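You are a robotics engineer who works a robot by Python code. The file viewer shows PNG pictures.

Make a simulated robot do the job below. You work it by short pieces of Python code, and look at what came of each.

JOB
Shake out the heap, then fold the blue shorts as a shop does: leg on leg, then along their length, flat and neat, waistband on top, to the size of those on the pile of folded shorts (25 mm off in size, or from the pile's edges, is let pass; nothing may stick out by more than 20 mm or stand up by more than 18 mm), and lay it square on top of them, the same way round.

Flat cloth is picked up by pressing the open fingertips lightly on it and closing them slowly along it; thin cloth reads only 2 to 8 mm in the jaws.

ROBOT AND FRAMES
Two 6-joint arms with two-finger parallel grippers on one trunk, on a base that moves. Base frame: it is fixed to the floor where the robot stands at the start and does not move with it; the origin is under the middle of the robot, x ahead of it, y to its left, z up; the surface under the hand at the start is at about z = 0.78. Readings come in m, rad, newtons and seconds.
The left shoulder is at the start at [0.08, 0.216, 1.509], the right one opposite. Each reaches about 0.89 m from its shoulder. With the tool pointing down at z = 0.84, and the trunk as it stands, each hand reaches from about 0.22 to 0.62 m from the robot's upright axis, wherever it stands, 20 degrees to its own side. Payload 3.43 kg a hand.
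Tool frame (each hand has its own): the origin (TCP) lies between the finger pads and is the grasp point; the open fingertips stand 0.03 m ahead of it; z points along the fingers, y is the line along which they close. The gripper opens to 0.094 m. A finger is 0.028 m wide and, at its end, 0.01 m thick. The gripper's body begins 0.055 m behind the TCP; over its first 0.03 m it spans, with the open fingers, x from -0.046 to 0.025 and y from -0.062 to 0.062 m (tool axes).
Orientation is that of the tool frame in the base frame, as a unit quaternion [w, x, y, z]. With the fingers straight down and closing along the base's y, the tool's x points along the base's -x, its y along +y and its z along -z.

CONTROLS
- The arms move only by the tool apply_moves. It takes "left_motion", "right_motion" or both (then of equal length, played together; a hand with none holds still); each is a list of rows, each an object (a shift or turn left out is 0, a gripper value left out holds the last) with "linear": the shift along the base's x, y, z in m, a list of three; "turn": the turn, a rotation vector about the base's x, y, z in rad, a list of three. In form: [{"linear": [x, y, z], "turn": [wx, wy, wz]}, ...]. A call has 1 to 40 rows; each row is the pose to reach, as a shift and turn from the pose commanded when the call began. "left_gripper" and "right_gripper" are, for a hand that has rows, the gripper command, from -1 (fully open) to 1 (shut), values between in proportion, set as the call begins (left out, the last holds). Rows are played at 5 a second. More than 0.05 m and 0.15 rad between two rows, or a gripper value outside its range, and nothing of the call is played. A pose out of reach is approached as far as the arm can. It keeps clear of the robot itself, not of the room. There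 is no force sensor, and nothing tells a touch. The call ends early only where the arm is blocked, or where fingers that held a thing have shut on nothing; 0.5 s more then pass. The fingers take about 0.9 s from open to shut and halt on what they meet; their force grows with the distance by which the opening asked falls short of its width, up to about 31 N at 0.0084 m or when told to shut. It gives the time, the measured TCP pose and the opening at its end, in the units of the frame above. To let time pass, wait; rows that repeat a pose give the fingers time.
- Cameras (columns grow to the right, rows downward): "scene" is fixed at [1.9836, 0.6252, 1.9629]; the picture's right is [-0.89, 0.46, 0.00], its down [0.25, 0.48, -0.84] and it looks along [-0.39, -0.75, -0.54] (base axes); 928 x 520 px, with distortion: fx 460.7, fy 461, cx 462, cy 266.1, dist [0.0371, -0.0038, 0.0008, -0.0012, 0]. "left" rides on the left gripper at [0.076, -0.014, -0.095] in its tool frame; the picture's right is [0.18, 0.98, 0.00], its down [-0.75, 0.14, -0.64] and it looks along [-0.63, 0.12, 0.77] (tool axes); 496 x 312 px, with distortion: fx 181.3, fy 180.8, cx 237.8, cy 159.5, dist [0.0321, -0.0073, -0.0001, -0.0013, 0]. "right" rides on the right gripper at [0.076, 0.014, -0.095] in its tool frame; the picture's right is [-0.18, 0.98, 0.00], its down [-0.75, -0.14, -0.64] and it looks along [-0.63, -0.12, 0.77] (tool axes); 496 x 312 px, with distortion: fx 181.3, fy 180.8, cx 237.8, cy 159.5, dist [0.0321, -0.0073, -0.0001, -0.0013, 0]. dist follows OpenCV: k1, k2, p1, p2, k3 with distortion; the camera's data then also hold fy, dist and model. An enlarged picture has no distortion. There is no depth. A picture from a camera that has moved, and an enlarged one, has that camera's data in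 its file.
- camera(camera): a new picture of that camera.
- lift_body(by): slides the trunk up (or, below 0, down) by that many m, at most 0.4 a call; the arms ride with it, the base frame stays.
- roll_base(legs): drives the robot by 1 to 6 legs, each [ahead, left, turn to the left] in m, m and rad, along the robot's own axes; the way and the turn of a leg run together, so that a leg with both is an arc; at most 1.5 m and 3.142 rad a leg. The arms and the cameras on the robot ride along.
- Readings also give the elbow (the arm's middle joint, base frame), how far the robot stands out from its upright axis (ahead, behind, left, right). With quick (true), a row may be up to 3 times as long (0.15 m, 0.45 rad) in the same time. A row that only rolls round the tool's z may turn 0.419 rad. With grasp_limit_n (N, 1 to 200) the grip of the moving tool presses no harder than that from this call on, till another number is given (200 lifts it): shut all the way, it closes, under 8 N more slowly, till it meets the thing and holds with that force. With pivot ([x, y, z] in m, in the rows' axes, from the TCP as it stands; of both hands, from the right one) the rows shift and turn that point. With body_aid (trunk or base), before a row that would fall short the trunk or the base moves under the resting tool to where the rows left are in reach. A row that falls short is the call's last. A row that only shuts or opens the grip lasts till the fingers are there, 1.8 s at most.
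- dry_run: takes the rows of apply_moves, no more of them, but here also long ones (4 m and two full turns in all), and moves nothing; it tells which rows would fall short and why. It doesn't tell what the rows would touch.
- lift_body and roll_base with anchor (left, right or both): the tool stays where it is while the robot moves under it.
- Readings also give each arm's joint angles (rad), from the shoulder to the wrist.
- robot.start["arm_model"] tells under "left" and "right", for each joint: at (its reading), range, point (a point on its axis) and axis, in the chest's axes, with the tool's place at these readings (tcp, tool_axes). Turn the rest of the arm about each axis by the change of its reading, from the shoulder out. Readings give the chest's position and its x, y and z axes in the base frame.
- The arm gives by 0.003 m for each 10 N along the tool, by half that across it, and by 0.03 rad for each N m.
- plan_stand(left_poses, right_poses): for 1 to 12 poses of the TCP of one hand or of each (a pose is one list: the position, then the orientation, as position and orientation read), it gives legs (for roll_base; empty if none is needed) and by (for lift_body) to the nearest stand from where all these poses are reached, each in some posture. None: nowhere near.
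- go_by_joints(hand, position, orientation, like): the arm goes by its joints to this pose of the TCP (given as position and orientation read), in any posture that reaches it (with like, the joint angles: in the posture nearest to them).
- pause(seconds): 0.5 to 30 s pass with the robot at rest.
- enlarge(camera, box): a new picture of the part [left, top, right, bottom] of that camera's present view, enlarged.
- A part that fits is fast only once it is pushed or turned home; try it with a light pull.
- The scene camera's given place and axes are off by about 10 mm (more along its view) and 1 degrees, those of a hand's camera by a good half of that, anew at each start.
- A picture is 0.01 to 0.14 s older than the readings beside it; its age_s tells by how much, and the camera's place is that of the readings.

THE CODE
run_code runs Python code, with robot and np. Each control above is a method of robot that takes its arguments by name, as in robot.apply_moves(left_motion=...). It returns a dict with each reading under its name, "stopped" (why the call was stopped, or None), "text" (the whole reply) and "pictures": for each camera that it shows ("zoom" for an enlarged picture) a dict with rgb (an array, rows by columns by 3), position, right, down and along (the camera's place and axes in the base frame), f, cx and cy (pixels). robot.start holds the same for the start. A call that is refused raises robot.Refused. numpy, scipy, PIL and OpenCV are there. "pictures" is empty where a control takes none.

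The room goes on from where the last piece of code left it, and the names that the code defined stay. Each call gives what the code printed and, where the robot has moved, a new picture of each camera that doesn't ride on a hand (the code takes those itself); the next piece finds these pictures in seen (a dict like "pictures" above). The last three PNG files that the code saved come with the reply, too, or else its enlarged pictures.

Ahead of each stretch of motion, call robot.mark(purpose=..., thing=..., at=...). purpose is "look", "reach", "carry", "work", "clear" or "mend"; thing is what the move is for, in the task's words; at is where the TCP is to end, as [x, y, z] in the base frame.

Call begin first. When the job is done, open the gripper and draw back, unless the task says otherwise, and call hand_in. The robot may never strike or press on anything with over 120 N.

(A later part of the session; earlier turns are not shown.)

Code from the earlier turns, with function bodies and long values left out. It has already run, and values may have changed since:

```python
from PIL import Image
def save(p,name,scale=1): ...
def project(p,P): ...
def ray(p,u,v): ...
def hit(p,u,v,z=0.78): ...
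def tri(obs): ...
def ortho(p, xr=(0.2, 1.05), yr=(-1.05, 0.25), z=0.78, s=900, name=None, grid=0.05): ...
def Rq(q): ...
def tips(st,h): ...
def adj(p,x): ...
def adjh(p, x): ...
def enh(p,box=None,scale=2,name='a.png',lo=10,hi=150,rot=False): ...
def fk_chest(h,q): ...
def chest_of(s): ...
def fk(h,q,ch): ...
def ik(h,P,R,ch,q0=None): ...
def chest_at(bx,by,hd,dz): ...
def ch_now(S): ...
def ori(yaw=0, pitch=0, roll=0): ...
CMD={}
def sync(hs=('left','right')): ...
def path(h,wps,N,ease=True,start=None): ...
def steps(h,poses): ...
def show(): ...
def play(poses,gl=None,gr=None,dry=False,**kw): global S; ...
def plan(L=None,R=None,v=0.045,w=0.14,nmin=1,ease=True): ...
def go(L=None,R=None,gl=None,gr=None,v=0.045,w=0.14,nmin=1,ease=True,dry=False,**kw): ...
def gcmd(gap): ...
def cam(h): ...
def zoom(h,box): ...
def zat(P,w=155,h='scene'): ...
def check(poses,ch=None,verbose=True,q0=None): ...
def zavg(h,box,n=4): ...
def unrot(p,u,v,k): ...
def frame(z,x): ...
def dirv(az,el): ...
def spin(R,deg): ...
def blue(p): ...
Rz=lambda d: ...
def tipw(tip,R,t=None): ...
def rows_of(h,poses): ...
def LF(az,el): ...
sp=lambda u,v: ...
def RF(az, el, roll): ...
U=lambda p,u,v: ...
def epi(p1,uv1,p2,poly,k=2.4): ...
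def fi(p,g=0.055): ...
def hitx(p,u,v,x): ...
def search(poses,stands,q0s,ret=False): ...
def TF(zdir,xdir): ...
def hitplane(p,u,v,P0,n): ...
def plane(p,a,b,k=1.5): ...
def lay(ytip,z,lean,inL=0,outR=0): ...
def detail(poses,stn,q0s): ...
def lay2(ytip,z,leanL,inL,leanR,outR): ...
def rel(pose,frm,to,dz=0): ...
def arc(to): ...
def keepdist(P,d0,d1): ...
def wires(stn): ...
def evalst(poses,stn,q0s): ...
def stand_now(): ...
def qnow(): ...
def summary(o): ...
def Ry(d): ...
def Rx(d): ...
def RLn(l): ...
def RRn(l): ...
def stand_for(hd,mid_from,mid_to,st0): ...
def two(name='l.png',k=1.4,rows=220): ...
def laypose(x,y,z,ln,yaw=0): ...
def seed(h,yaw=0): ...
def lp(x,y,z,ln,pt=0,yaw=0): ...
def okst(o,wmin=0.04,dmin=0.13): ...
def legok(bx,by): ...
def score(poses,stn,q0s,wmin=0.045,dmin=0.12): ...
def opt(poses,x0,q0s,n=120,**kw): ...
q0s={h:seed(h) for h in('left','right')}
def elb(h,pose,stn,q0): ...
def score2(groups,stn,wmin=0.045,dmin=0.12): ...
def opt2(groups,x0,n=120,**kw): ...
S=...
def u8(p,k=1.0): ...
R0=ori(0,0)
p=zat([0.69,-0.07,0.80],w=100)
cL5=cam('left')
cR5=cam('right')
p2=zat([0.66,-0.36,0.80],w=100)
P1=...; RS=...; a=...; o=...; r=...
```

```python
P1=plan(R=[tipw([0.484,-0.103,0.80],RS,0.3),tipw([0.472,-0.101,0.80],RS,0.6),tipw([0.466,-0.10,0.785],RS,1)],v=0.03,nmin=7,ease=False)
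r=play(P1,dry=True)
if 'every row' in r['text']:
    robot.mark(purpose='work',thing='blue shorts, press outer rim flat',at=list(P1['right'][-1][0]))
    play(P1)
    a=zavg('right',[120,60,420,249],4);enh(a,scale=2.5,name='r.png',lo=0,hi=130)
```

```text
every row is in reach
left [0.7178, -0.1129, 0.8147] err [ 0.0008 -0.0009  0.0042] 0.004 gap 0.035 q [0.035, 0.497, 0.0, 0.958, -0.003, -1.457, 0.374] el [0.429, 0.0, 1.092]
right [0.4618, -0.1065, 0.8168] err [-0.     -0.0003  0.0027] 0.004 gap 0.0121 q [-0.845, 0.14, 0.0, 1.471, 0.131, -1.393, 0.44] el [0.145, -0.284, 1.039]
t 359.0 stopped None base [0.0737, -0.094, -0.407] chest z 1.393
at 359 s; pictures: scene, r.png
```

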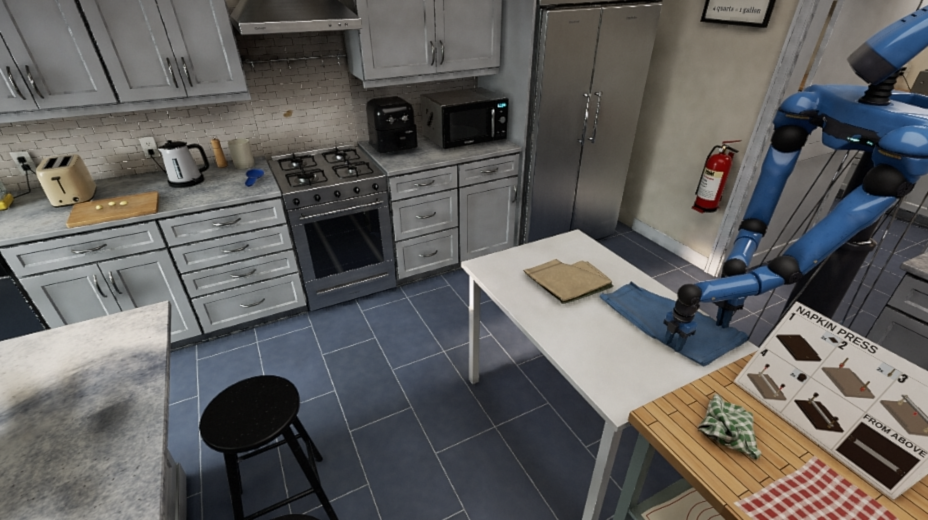

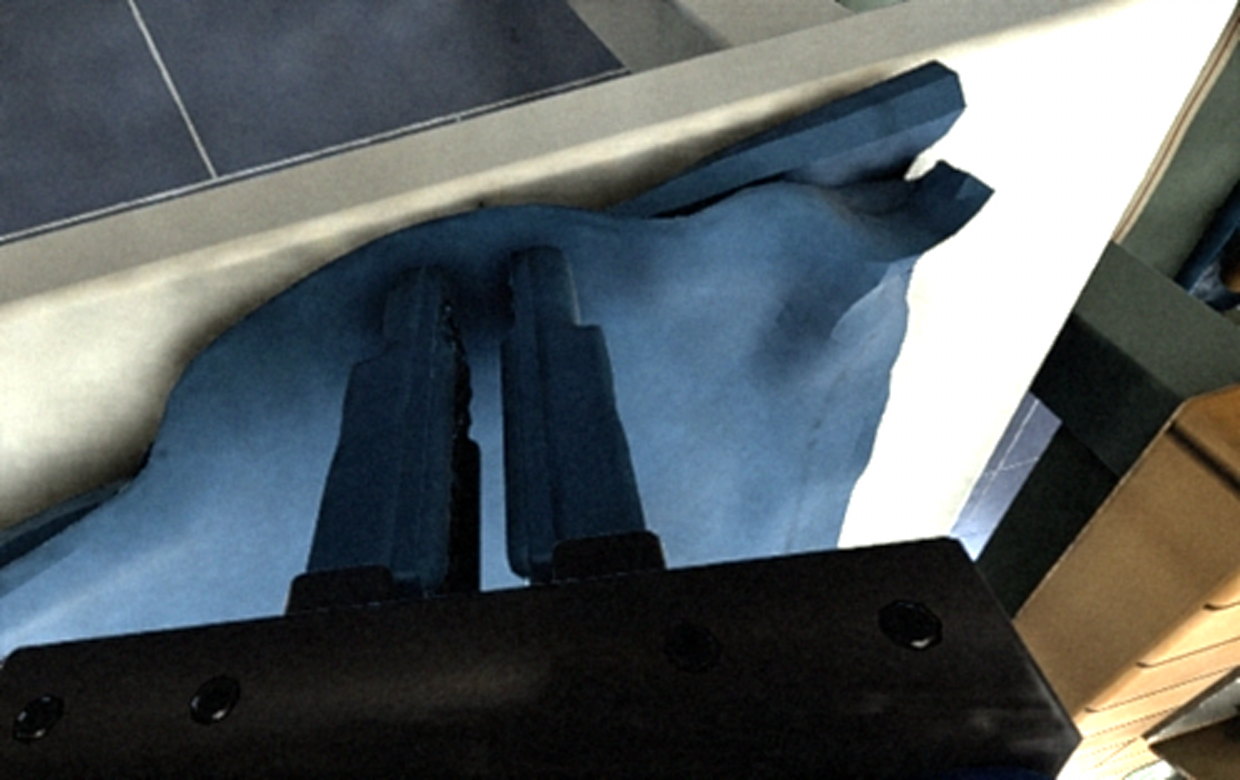

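```python
P1=plan(L=[([0.718,-0.116,0.843],R0,0.35),([0.736,-0.19,0.858],R0,1)],R=[tipw([0.468,-0.104,0.812],RS,0.3),([0.507,-0.19,0.858],R0,1)],v=0.025,w=0.1,nmin=7)
o=evalst(P1,stand_now(),qnow());print(summary(o))
r=play(P1,dry=True)
if 'every row' in r['text']:
    robot.mark(purpose='reach',thing='blue shorts, ends of the length-fold line',at=[0.507,-0.19,0.858])
    play(P1,gl=gcmd(0.06),gr=gcmd(0.06))
    cL4=cam('left');cR4=cam('right');two()
    p=zat([0.62,-0.22,0.8],w=200);enh(p,scale=1.3,name='s.png',lo=0,hi=190)
    a=ortho(u8(cL4,1.3),xr=(0.66,0.8),yr=(-0.5,0.03),z=0.795,s=2300,grid=0.02);b=ortho(u8(cR4,1.5),xr=(0.42,0.62),yr=(-0.5,0.03),z=0.79,s=2300,grid=0.02)
    Image.fromarray(np.vstack([a,b])).save('o.png')
```

```text
{'e': 0.0, 'm': 0.3, 'w': 0.049, 'z': 1.04, 'd': 0.12}
every row is in reach
left [0.7366, -0.1905, 0.858] err [ 0.0006 -0.0005  0.    ] 0.004 gap 0.0598 q [-0.082, 0.667, 0.0, 0.808, -0.003, -1.473, 0.49] el [0.461, -0.044, 1.131]
right [0.5073, -0.1901, 0.8578] err [ 0.0003 -0.0001 -0.0002] 0.003 gap 0.0605 q [-0.696, 0.295, 0.0, 1.412, 0.0, -1.707, 0.29] el [0.201, -0.281, 1.057]
t 361.3 stopped None base [0.0737, -0.094, -0.407] chest z 1.3928
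at 361 s; pictures: scene, l.png, s.png, o.png
```

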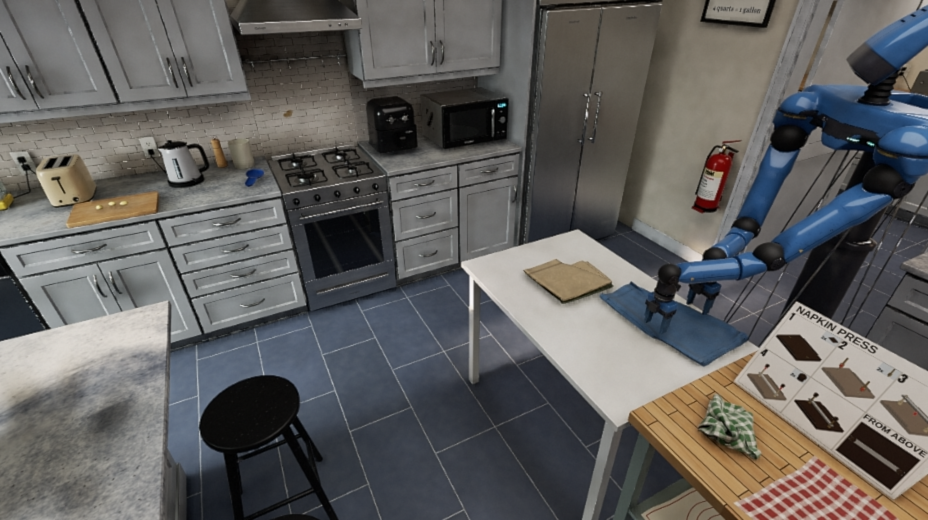

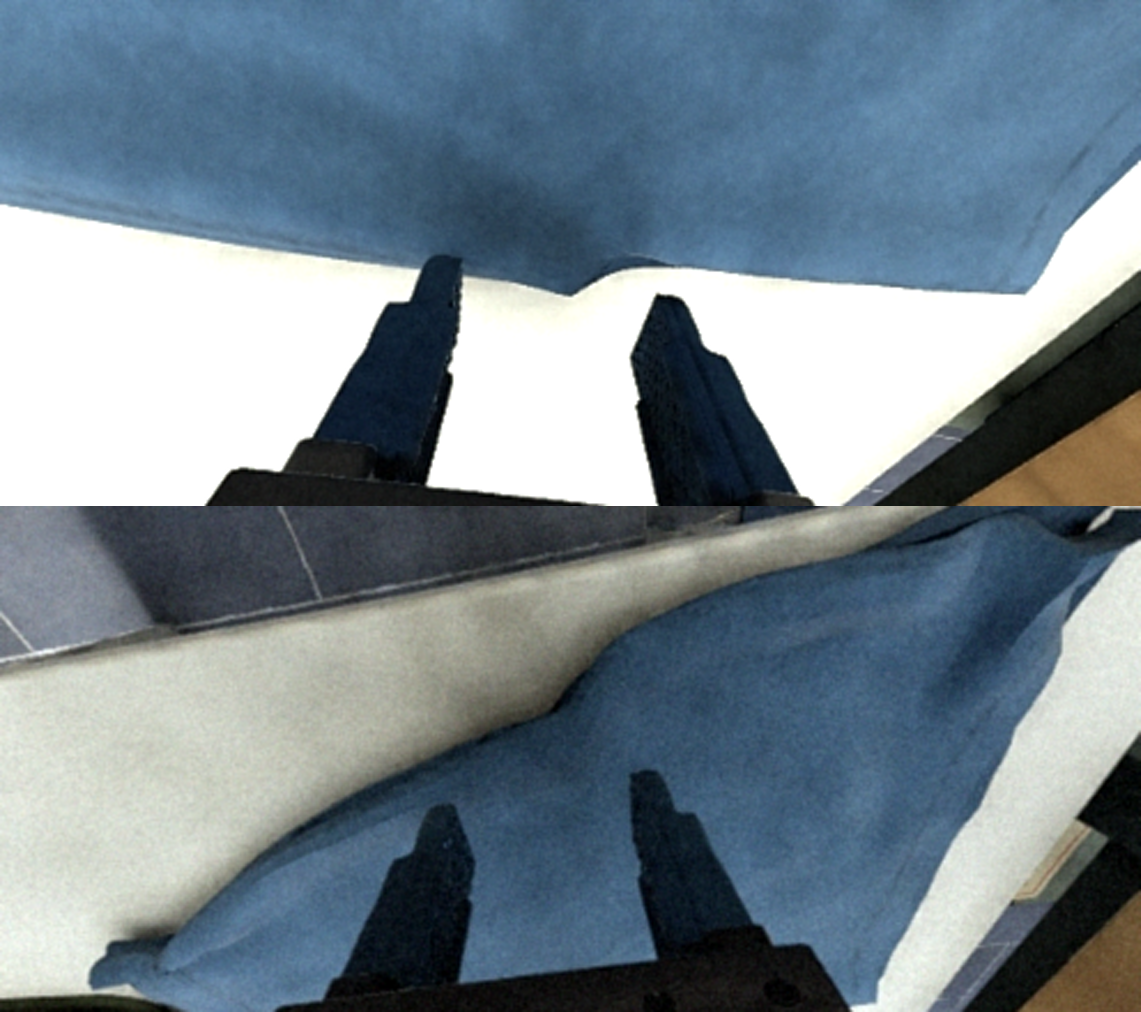

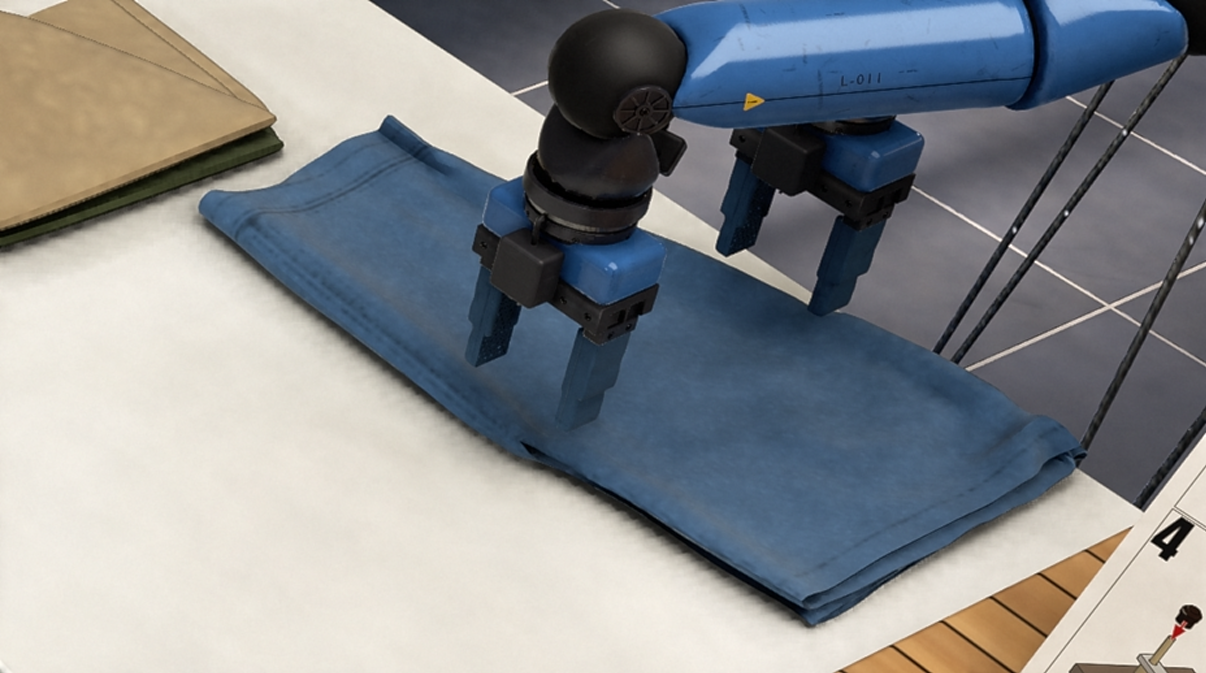

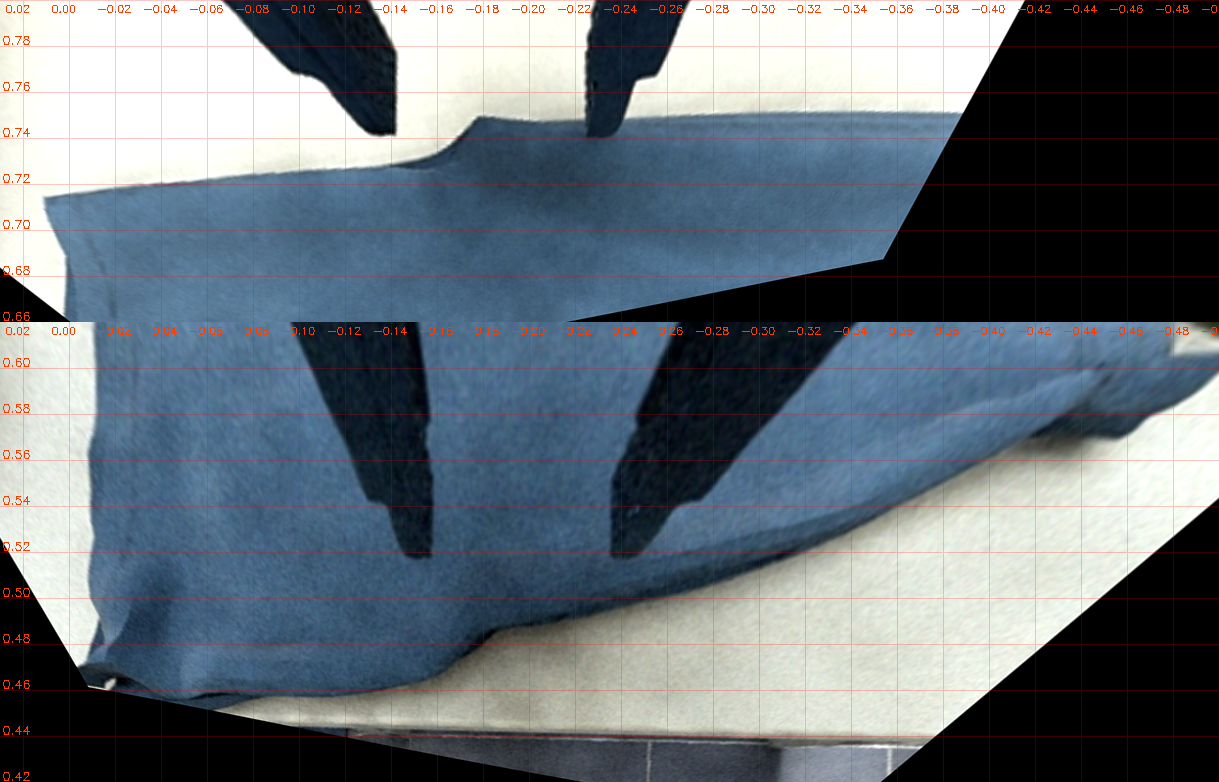

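```python
P1=plan(L=[([0.724,-0.19,0.828],R0,0.55),([0.724,-0.19,0.8118],R0,1)],R=[([0.506,-0.191,0.828],R0,0.55),([0.506,-0.191,0.8118],R0,1)],v=0.016,nmin=6)
print(summary(evalst(P1,stand_now(),qnow())))
r=play(P1,dry=True)
if 'every row' in r['text']:
    robot.mark(purpose='reach',thing='blue shorts, ends of the length-fold line',at=[0.506,-0.191,0.812])
    play(P1)
    cL4=cam('left');cR4=cam('right');two(k=1.7)
```

```text
{'e': 0.0, 'm': 0.31, 'w': 0.079, 'z': 1.06, 'd': 0.12}
every row is in reach
left [0.7253, -0.192, 0.8157] err [ 0.0013 -0.002   0.0039] 0.01 gap 0.0601 q [-0.091, 0.684, 0.0, 0.632, 0.002, -1.309, 0.497] el [0.464, -0.048, 1.136]
right [0.5059, -0.1916, 0.8147] err [-0.0001 -0.0006  0.0029] 0.004 gap 0.0605 q [-0.693, 0.297, 0.0, 1.269, 0.0, -1.566, 0.286] el [0.202, -0.281, 1.058]
t 362.9 stopped None base [0.0736, -0.094, -0.407] chest z 1.3931
at 363 s; pictures: scene, l.png
```

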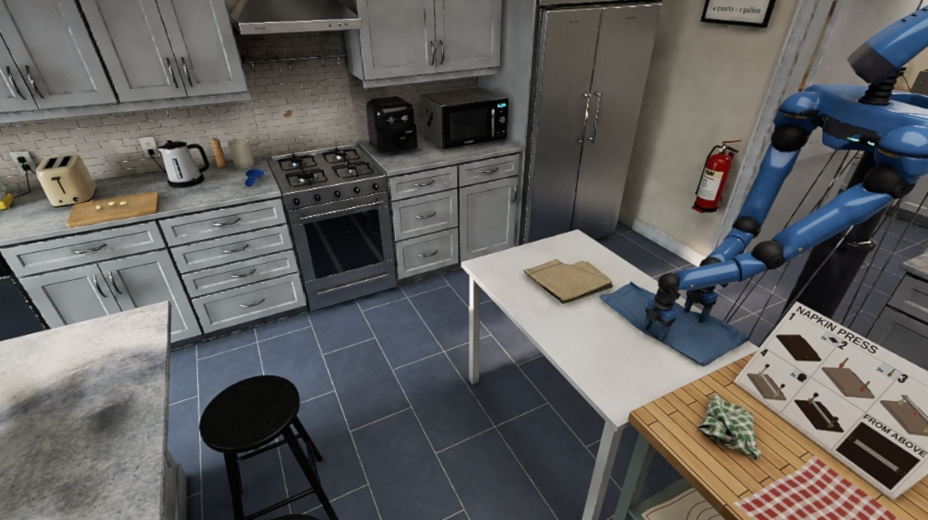

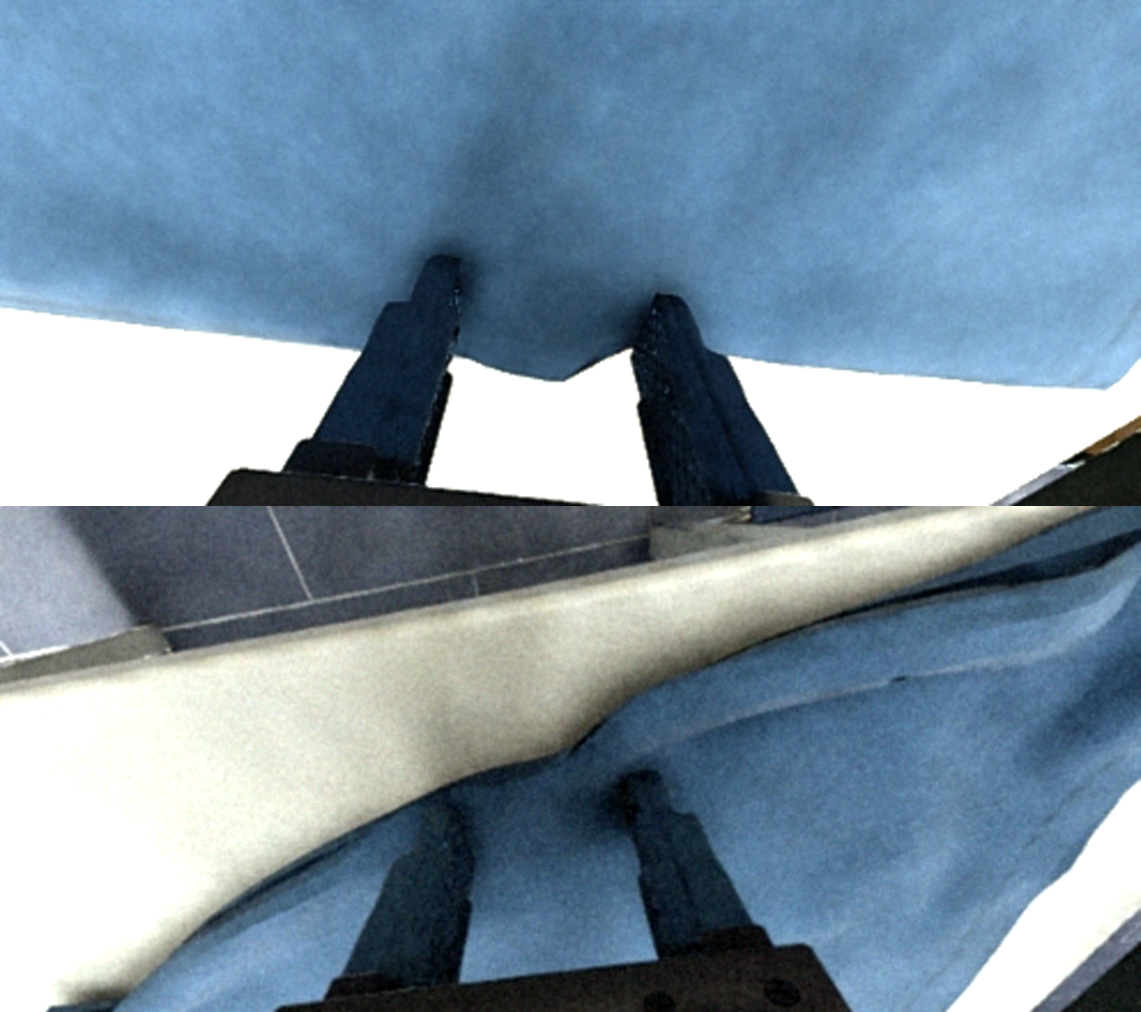

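```python
go(L=[([0.724,-0.19,0.8126],None)],R=[([0.506,-0.191,0.8118],None)],gl=gcmd(0.034),gr=gcmd(0.034),nmin=3,grasp_limit_n=7.8)
b=zavg('right',[150,60,350,186],5);enh(b,scale=2.5,name='r.png',lo=0,hi=110)
p=zat([0.735,-0.19,0.80],w=70);enh(p,scale=1.3,name='s.png',lo=0,hi=140)
```

```text
left [0.7253, -0.1916, 0.8155] err [ 0.0013 -0.0016  0.0029] 0.009 gap 0.0329 q [-0.091, 0.679, 0.0, 0.642, 0.002, -1.314, 0.499] el [0.463, -0.048, 1.134]
right [0.5067, -0.191, 0.8149] err [0.0007 0.     0.0031] 0.009 gap 0.0329 q [-0.691, 0.297, 0.0, 1.272, 0.005, -1.566, 0.284] el [0.202, -0.281, 1.057]
t 365.8 stopped None base [0.0737, -0.094, -0.407] chest z 1.3928
at 366 s; pictures: scene, r.png, s.png
```

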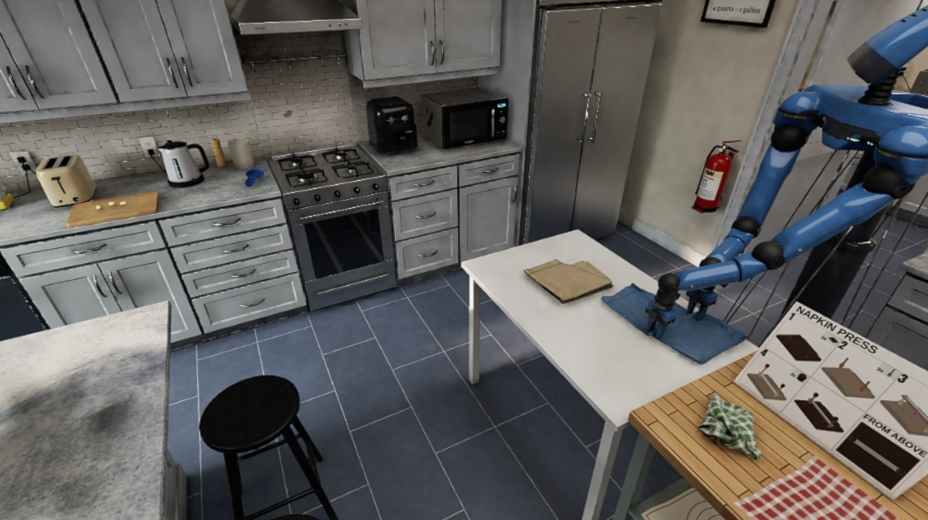

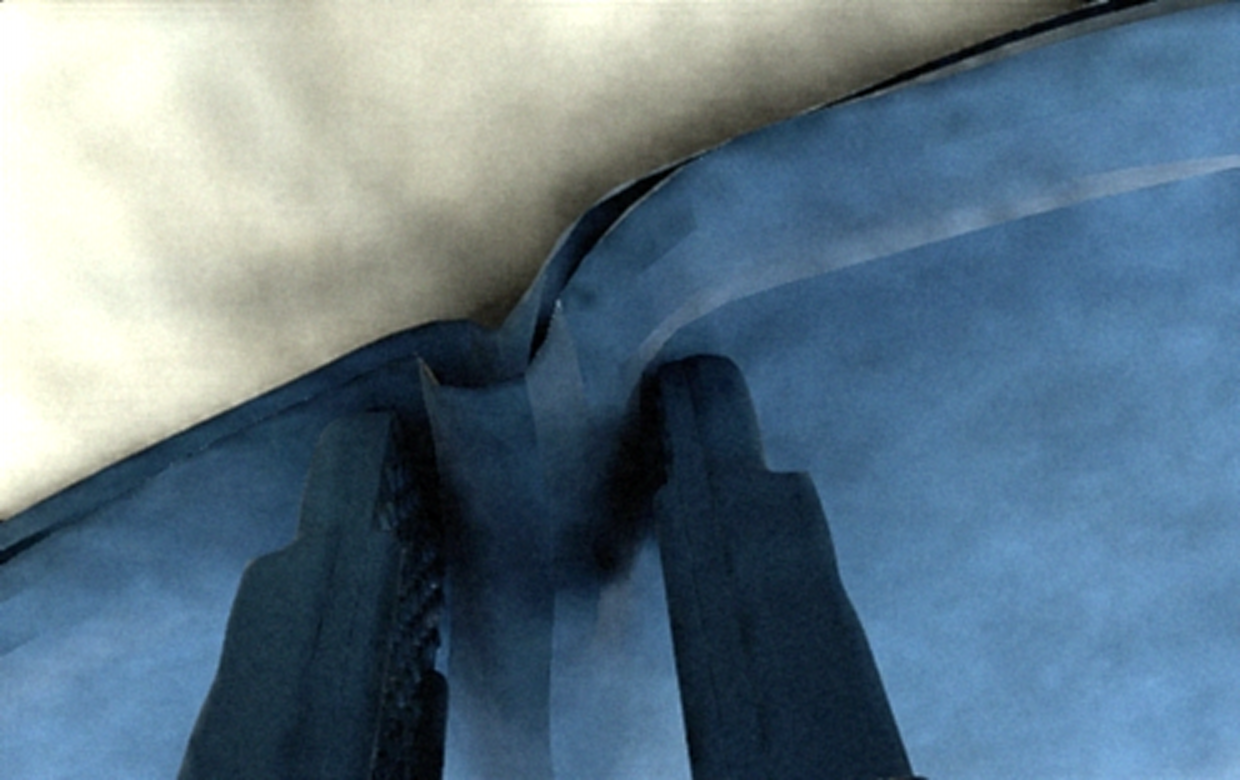

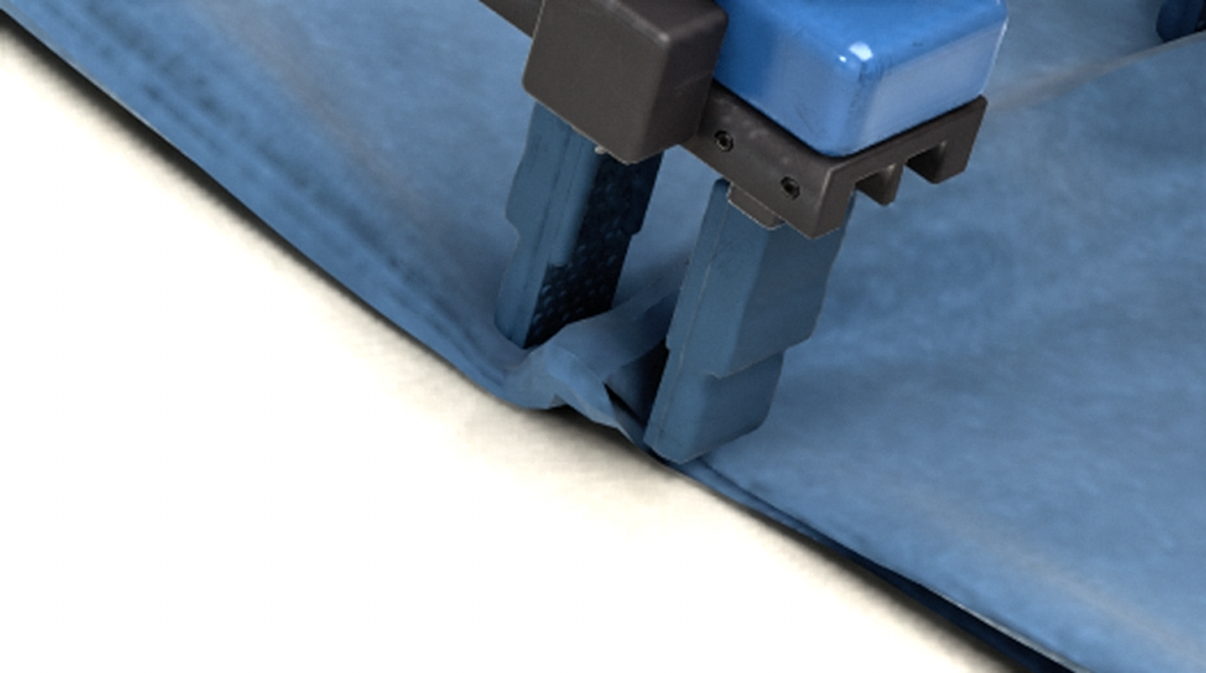

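```python
go(L=[(CMD['left'][0],None)],R=[(CMD['right'][0],None)],gl=1,gr=1,nmin=2,grasp_limit_n=7.8)
g1=(S['left_finger_gap'],S['right_finger_gap'])
b=zavg('right',[150,60,350,186],5);enh(b,scale=2.5,name='r.png',lo=0,hi=110)
p=zat([0.735,-0.19,0.80],w=70);enh(p,scale=1.3,name='s.png',lo=0,hi=140)
```

```text
left [0.7256, -0.1916, 0.8164] err [ 0.0016 -0.0016  0.0038] 0.008 gap 0.0201 q [-0.089, 0.684, 0.0, 0.637, 0.003, -1.314, 0.501] el [0.4641, -0.048, 1.135]
right [0.5069, -0.1907, 0.8154] err [0.0009 0.0003 0.0036] 0.003 gap 0.0201 q [-0.693, 0.3, 0.0, 1.269, 0.002, -1.567, 0.286] el [0.203, -0.28, 1.058]
t 367.8 stopped None base [0.0737, -0.094, -0.407] chest z 1.3928
at 368 s; pictures: scene, r.png, s.png
```

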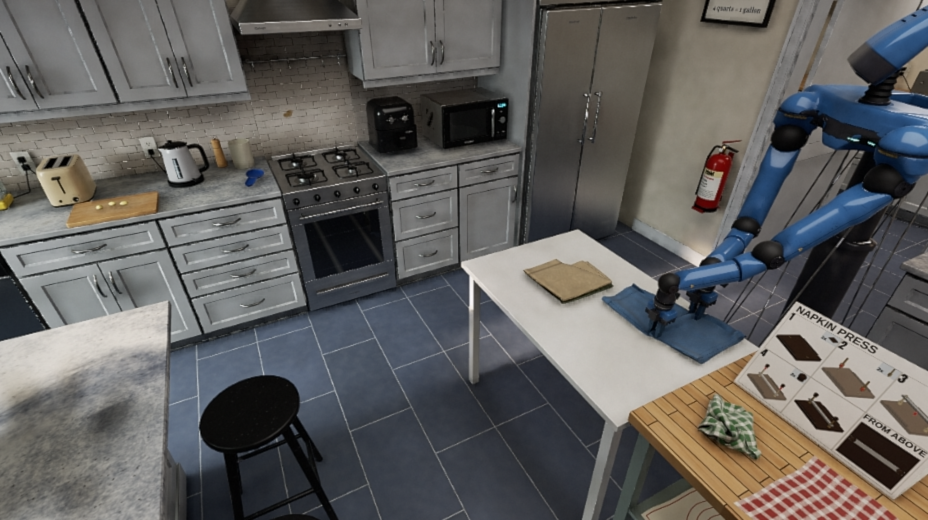

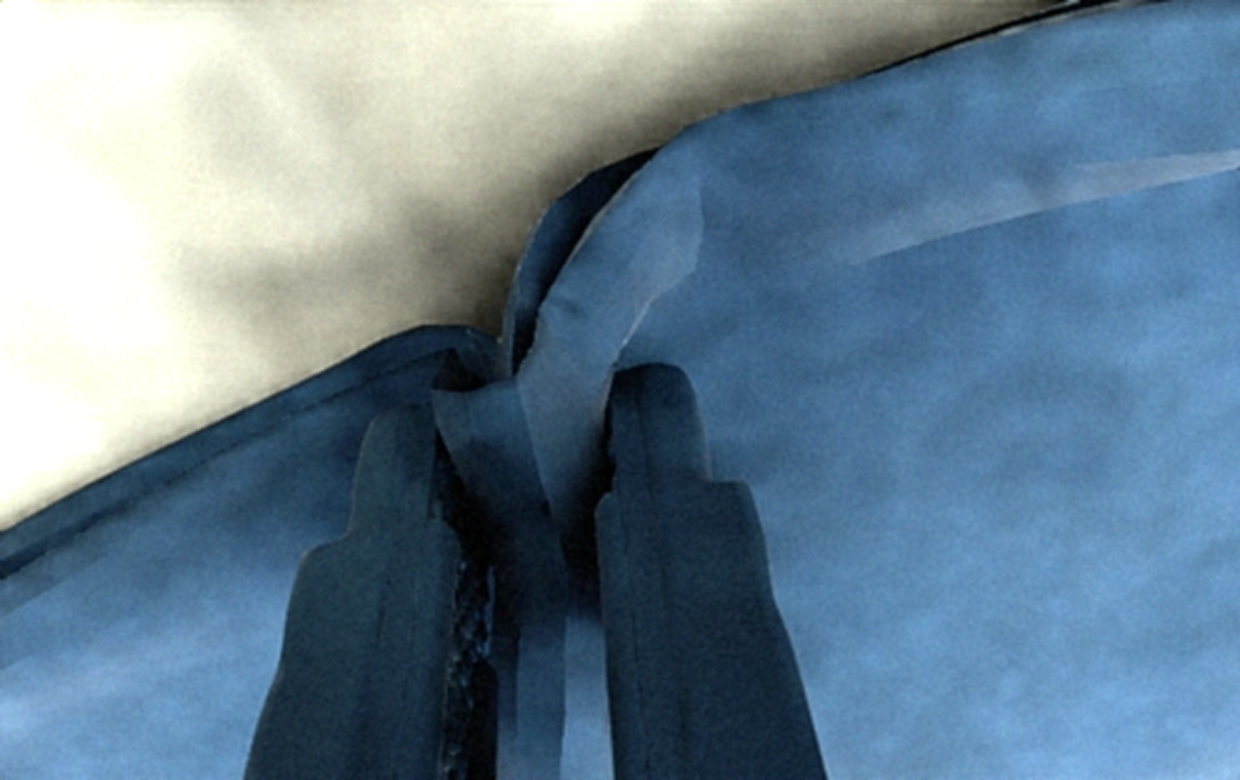

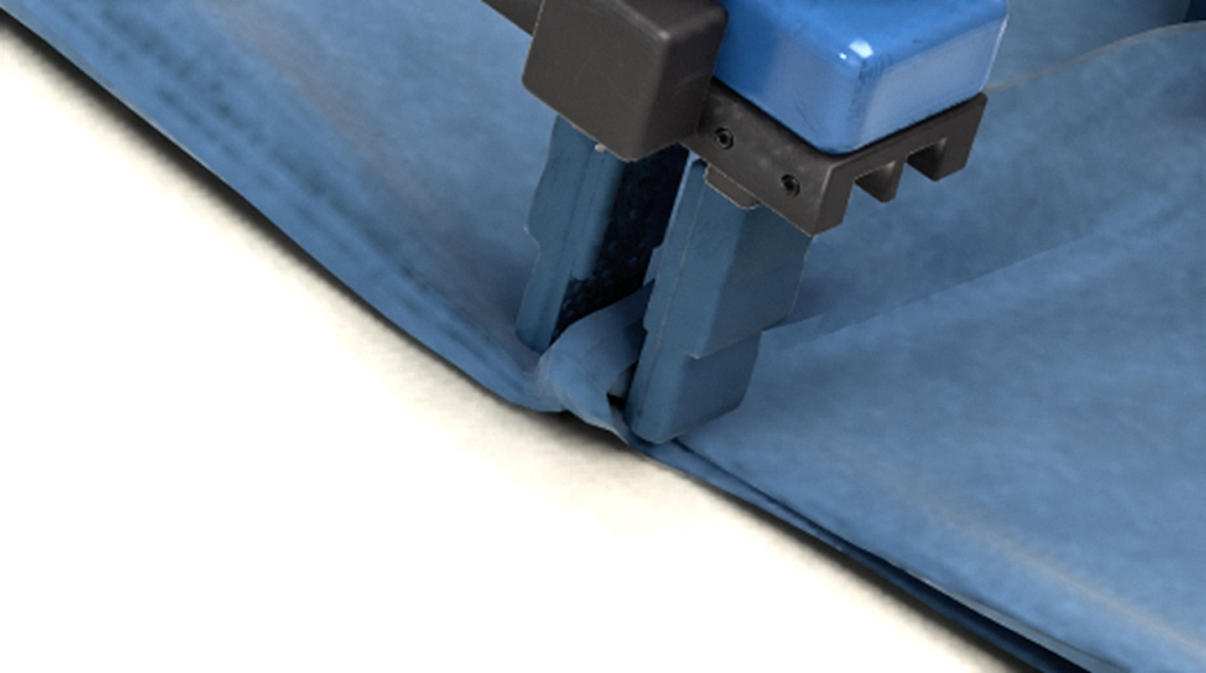

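```python
go(L=[(CMD['left'][0],None)],R=[(CMD['right'][0],None)],gl=1,gr=1,nmin=2,grasp_limit_n=200)
b=zavg('right',[150,60,350,186],5);enh(b,scale=2.5,name='r.png',lo=0,hi=110)
p=zat([0.735,-0.19,0.80],w=70);enh(p,scale=1.3,name='s.png',lo=0,hi=140)
```

```text
left [0.7253, -0.1916, 0.8172] err [ 0.0013 -0.0016  0.0046] 0.008 gap 0.0105 q [-0.093, 0.681, 0.0, 0.642, -0.002, -1.319, 0.508] el [0.463, -0.048, 1.135]
right [0.5072, -0.1907, 0.8157] err [0.0012 0.0003 0.0039] 0.006 gap 0.0081 q [-0.693, 0.3, 0.0, 1.269, 0.003, -1.566, 0.284] el [0.203, -0.281, 1.058]
t 368.9 stopped None base [0.0737, -0.094, -0.407] chest z 1.3928
at 369 s; pictures: scene, r.png, s.png
```

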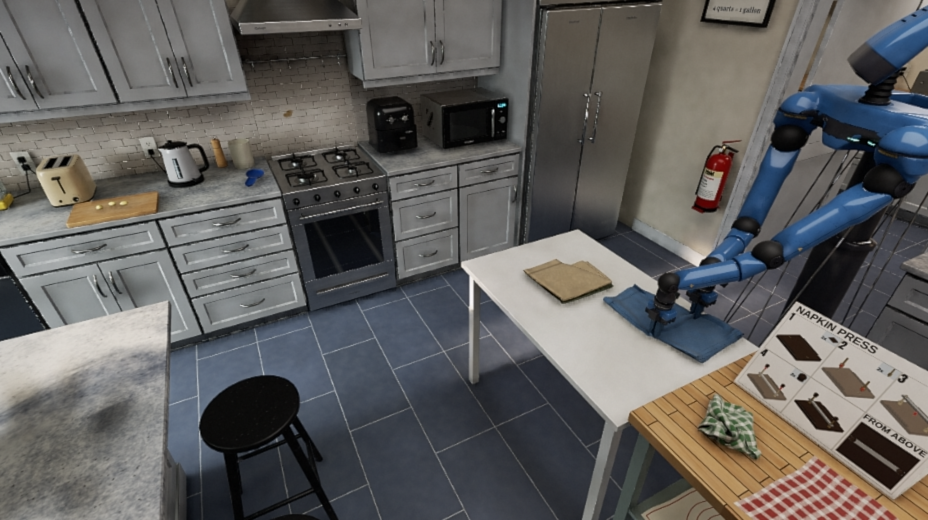

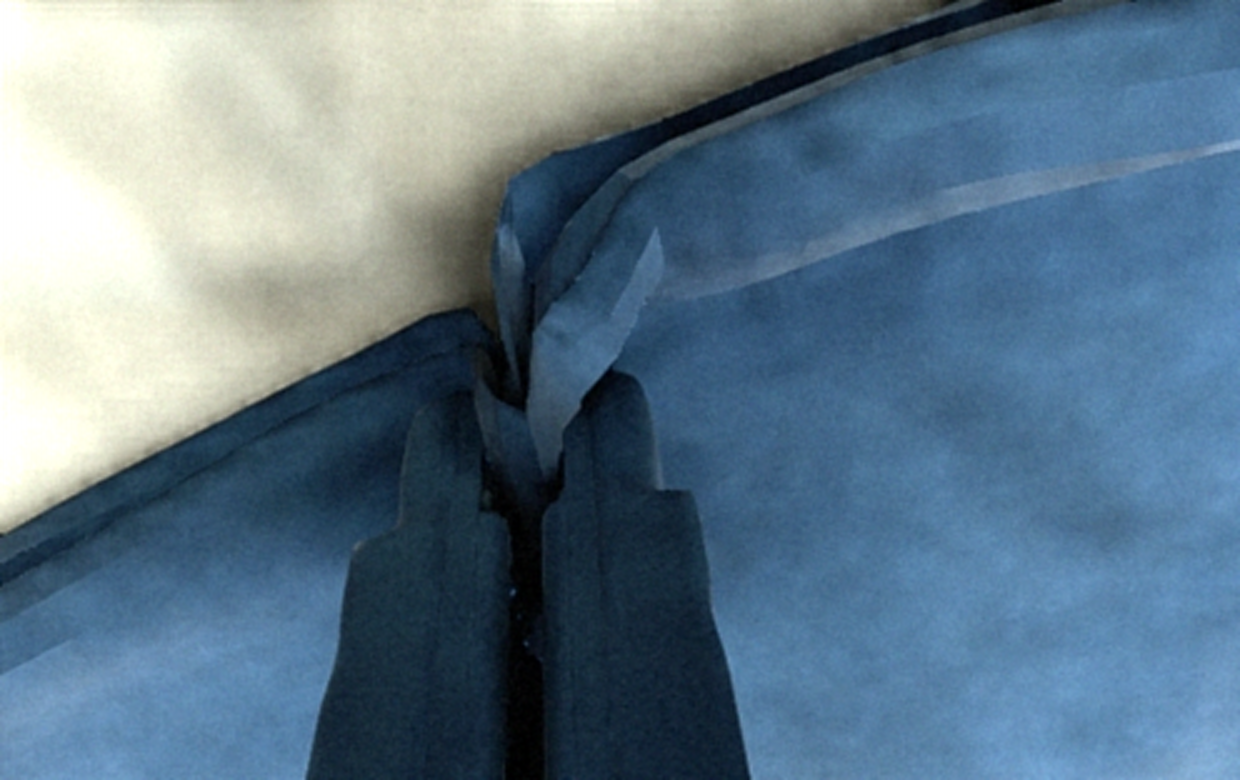

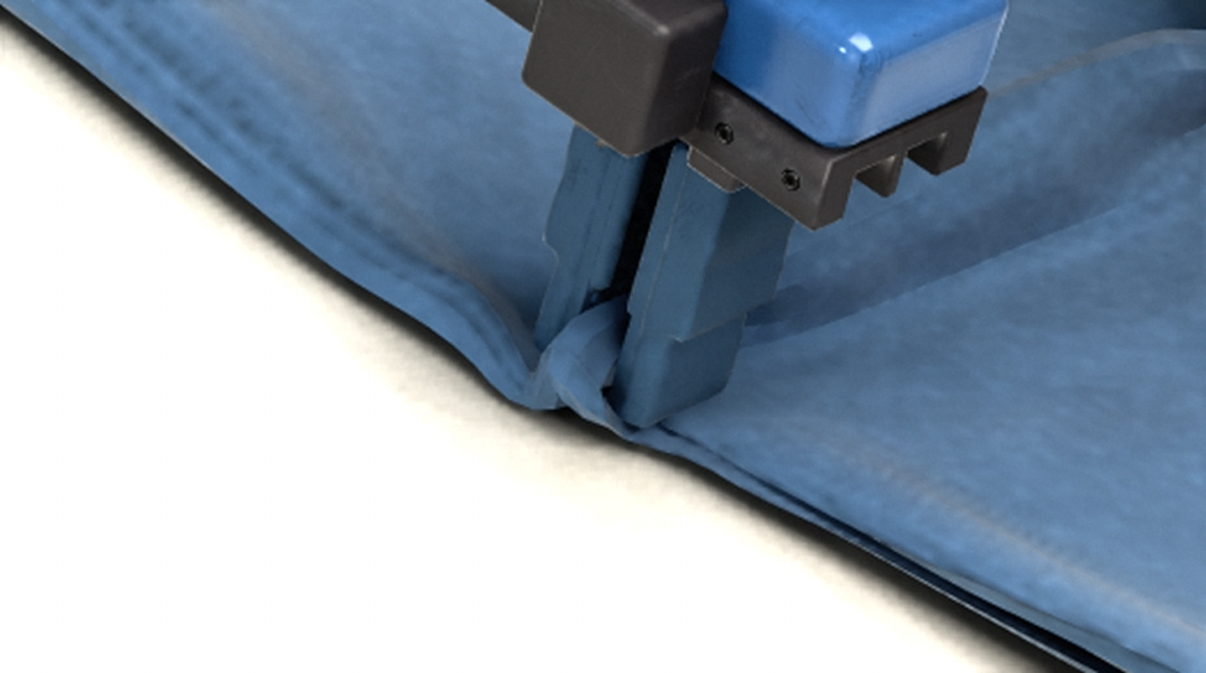

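```python
robot.mark(purpose='work',thing='blue shorts, fold along their length',at=[0.506,-0.191,0.86])
go(L=[([0.7245,-0.191,0.86],None)],R=[([0.506,-0.191,0.86],None)],v=0.014)
b=zavg('right',[100,30,400,219],5);enh(b,scale=2.5,name='r.png',lo=0,hi=130)
p=zat([0.66,-0.2,0.81],w=160);enh(p,scale=1.3,name='s.png',lo=0,hi=170)
XF,XN=0.887,0.669
LP=[(-0.785,1.085,8),(-0.765,1.052,16),(-0.70,0.99,26),(-0.655,0.958,32),(-0.585,0.885,40),(-0.527,0.822,46)]
def layposes(idx,ptL=5,ptR=5): return {'left':[lp(XF,*LP[i],pt=ptL) for i in idx],'right':[lp(XN,*LP[i],pt=ptR) for i in idx]}
for idx,x0 in(([0,1,2,3],(0.225,-0.48,-0.5,0.04)),([3,4,5],(0.225,-0.32,-0.4,-0.1)),([0,2,4,5],(0.225,-0.4,-0.45,-0.04)),([0,1,2],(0.225,-0.5,-0.5,0.04)),([2,3,4,5],(0.225,-0.34,-0.4,-0.08))):
    print(idx,opt(layposes(idx),x0,q0s,n=100,wmin=0.036,dmin=0.105))
```

```text
left [0.7249, -0.1916, 0.8595] err [ 0.0004 -0.0006 -0.0005] 0.007 gap 0.0081 q [-0.093, 0.614, 0.0, 0.904, -0.002, -1.515, 0.506] el [0.447, -0.04, 1.118]
right [0.5063, -0.1916, 0.8603] err [ 0.0003 -0.0006  0.0003] 0.005 gap 0.0077 q [-0.693, 0.29, 0.0, 1.428, 0.003, -1.717, 0.286] el [0.199, -0.282, 1.056]
t 370.4 stopped None base [0.0737, -0.094, -0.407] chest z 1.3928
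[0, 1, 2, 3] (array([ 0.225, -0.49 , -0.525,  0.09 ]), np.float64(0.52), {'e': 0.0, 'm': 0.13, 'w': 0.054, 'z': 1.26, 'd': 0.13})
[3, 4, 5] (array([ 0.225, -0.294, -0.43 , -0.098]), np.float64(0.57), {'e': 0.0, 'm': 0.15, 'w': 0.062, 'z': 1.07, 'd': 0.13})
[0, 2, 4, 5] (array([ 0.215, -0.417, -0.424, -0.048]), np.float64(-3.26), {'e': 0.022, 'm': -0.27, 'w': 0.044, 'z': 1.12, 'd': 0.16})
[0, 1, 2] (array([ 0.228, -0.498, -0.489,  0.09 ]), np.float64(0.52), {'e': 0.0, 'm': 0.13, 'w': 0.071, 'z': 1.26, 'd': 0.13})
[2, 3, 4, 5] (array([ 0.23 , -0.332, -0.408, -0.084]), np.float64(0.34), {'e': 0.0, 'm': 0.09, 'w': 0.053, 'z': 1.08, 'd': 0.12})
at 370 s; pictures: scene, r.png, s.png
```

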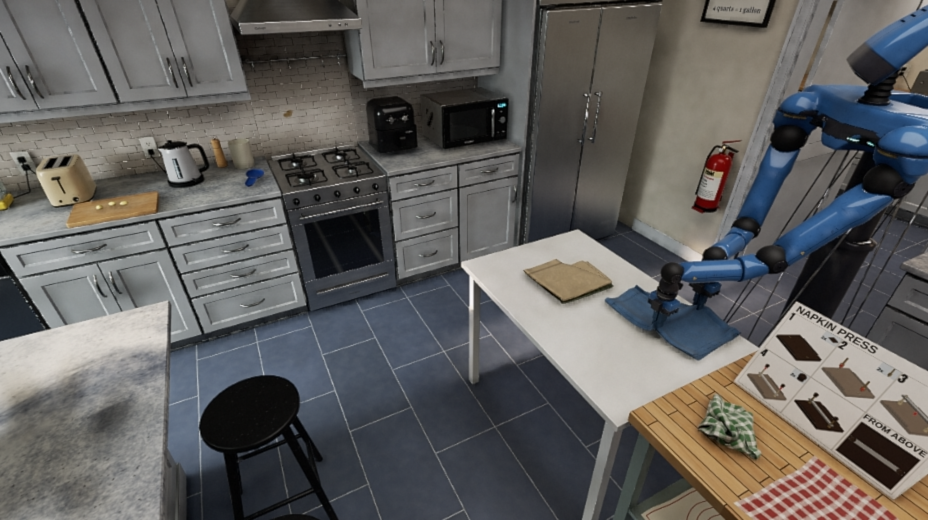

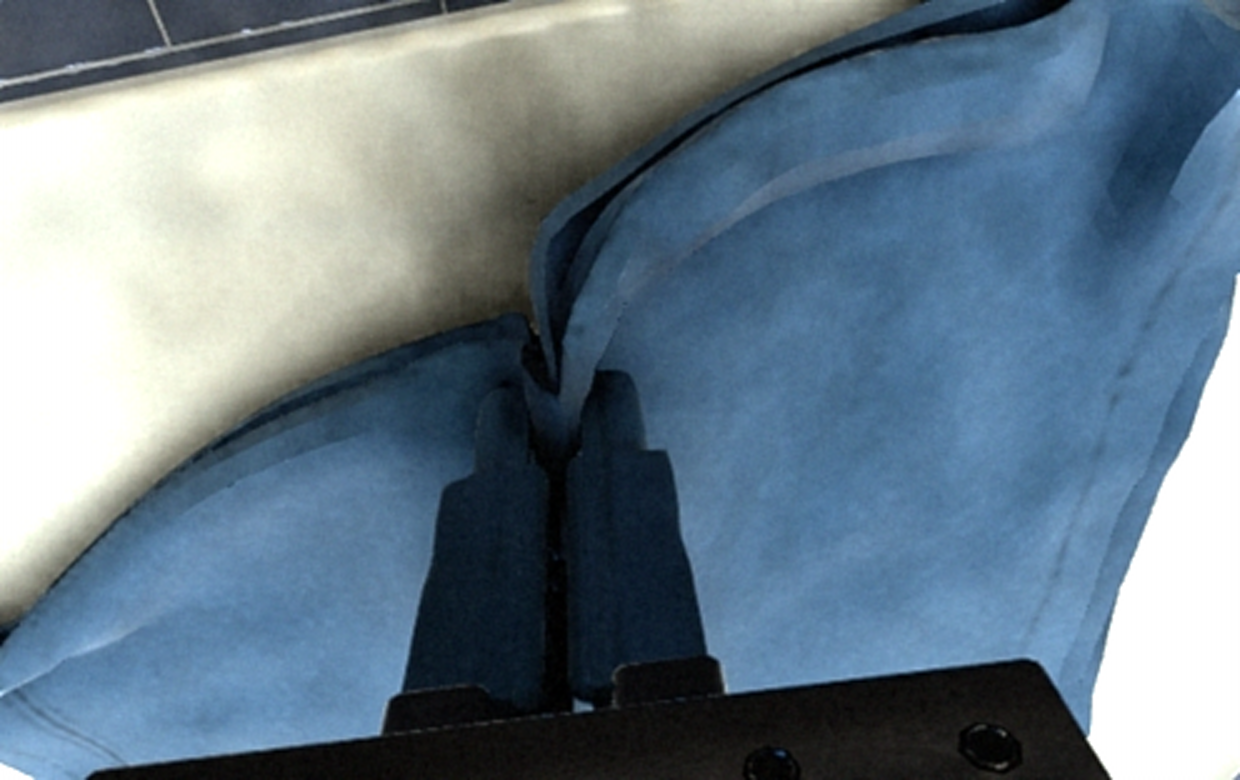

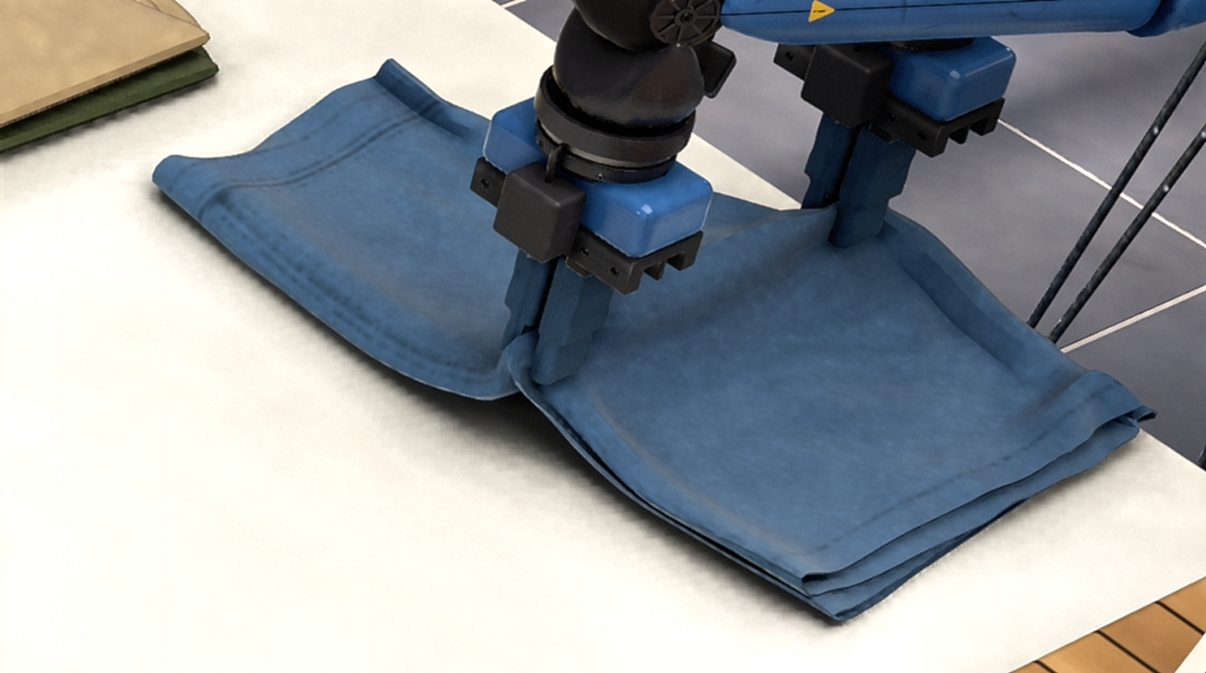

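```python
def fmap(poses,hd,bys,dzs,bx=0.226):
    print('      '+' '.join('%6.2f'%b for b in bys))
    for dz in dzs:
        row=[]
        for by in bys:
            s_=summary(evalst(poses,(bx,by,hd,dz),q0s))
            row.append('     '+('e' if s_['e']>0.0005 else 'm' if s_['m']<0.03 else 'w' if s_['w']<0.038 else 'd' if s_['d']<0.11 else 'O'))
        print('%5.2f '%dz+' '.join(row))
bys=np.arange(-0.54,-0.29,0.04);dzs=[0.09,0.05,0.01,-0.03,-0.07,-0.11,-0.15]
for i in(0,1,2,3,4,5):
    print(LP[i]);fmap(layposes([i],8,8),-0.46,bys,dzs)
```

```text
(-0.785, 1.085, 8)
       -0.54  -0.50  -0.46  -0.42  -0.38  -0.34  -0.30
 0.09      O      O      e      e      e      e      e
 0.05      O      O      e      e      e      e      e
 0.01      O      O      O      e      e      e      e
-0.03      e      e      e      e      e      e      e
-0.07      e      e      e      e      e      e      e
-0.11      e      e      e      e      e      e      e
-0.15      e      e      e      e      e      e      e
(-0.765, 1.052, 16)
       -0.54  -0.50  -0.46  -0.42  -0.38  -0.34  -0.30
 0.09      O      O      e      e      e      e      e
 0.05      O      O      O      e      e      e      e
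 0.01      O      O      O      O      e      e      e
-0.03      m      O      O      O      e      e      e
-0.07      e      e      e      e      m      e      e
-0.11      e      e      e      e      e      e      e
-0.15      e      e      e      e      e      e      e
(-0.7, 0.99, 26)
       -0.54  -0.50  -0.46  -0.42  -0.38  -0.34  -0.30
 0.09      O      O      O      e      e      e      e
 0.05      d      O      O      O      e      e      e
 0.01      d      O      O      O      O      e      e
-0.03      d      O      O      O      O      O      e
-0.07      d      O      O      O      O      O      e
-0.11      e      e      m      O      O      O      O
-0.15      e      e      e      e      e      m      O
(-0.655, 0.958, 32)
       -0.54  -0.50  -0.46  -0.42  -0.38  -0.34  -0.30
 0.09      O      O      O      e      e      e      e
 0.05      d      d      O      O      e      e      e
 0.01      w      d      d      O      O      O      e
-0.03      w      d      d      O      O      O      m
-0.07      w      d      d      O      O      O      O
-0.11      m      d      d      O      O      O      O
-0.15      e      e      e      m      O      O      O
(-0.585, 0.885, 40)
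       -0.54  -0.50  -0.46  -0.42  -0.38  -0.34  -0.30
 0.09      e      e      e      e      e      e      e
 0.05      e      e      e      e      e      e      e
 0.01      e      e      O      O      O      e      e
-0.03      e      w      w      d      O      O      e
-0.07      w      w      w      d      d      O      O
-0.11      w      w      w      d      d      O      O
-0.15      w      w      w      d      d      O      O
(-0.527, 0.822, 46)
       -0.54  -0.50  -0.46  -0.42  -0.38  -0.34  -0.30
 0.09      e      e      e      e      e      e      e
 0.05      e      e      e      e      e      e      e
 0.01      e      e      e      e      e      e      e
-0.03      e      e      e      e      e      e      e
-0.07      e      e      e      e      O      O      m
-0.11      e      e      e      w      w      d      O
-0.15      e      w      w      w      w      d      d
at 370 s; pictures: none, as the robot has not moved
```

```python
robot.mark(purpose='work',thing='blue shorts, fold along their length',at=[0.506,-0.191,1.017])
S=robot.lift_body(by=0.157);sync();show()
p=zat([0.64,-0.2,0.88],w=170);enh(p,scale=1.3,name='s.png',lo=0,hi=170)
cR4=cam('right');enh(cR4,scale=2.5,name='r.png',lo=0,hi=160)
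```

```text
left [0.7256, -0.1919, 0.9745] err [0. 0. 0.] 0.0 gap 0.0081 q [-0.093, 0.618, 0.0, 0.899, -0.002, -1.513, 0.506] el [0.448, -0.04, 1.235]
right [0.5068, -0.192, 0.9747] err [0. 0. 0.] 0.0 gap 0.0077 q [-0.693, 0.29, 0.0, 1.422, 0.003, -1.714, 0.284] el [0.2, -0.282, 1.172]
t 372.4 stopped None base [0.0737, -0.094, -0.407] chest z 1.5085
at 372 s; pictures: scene, s.png, r.png
```

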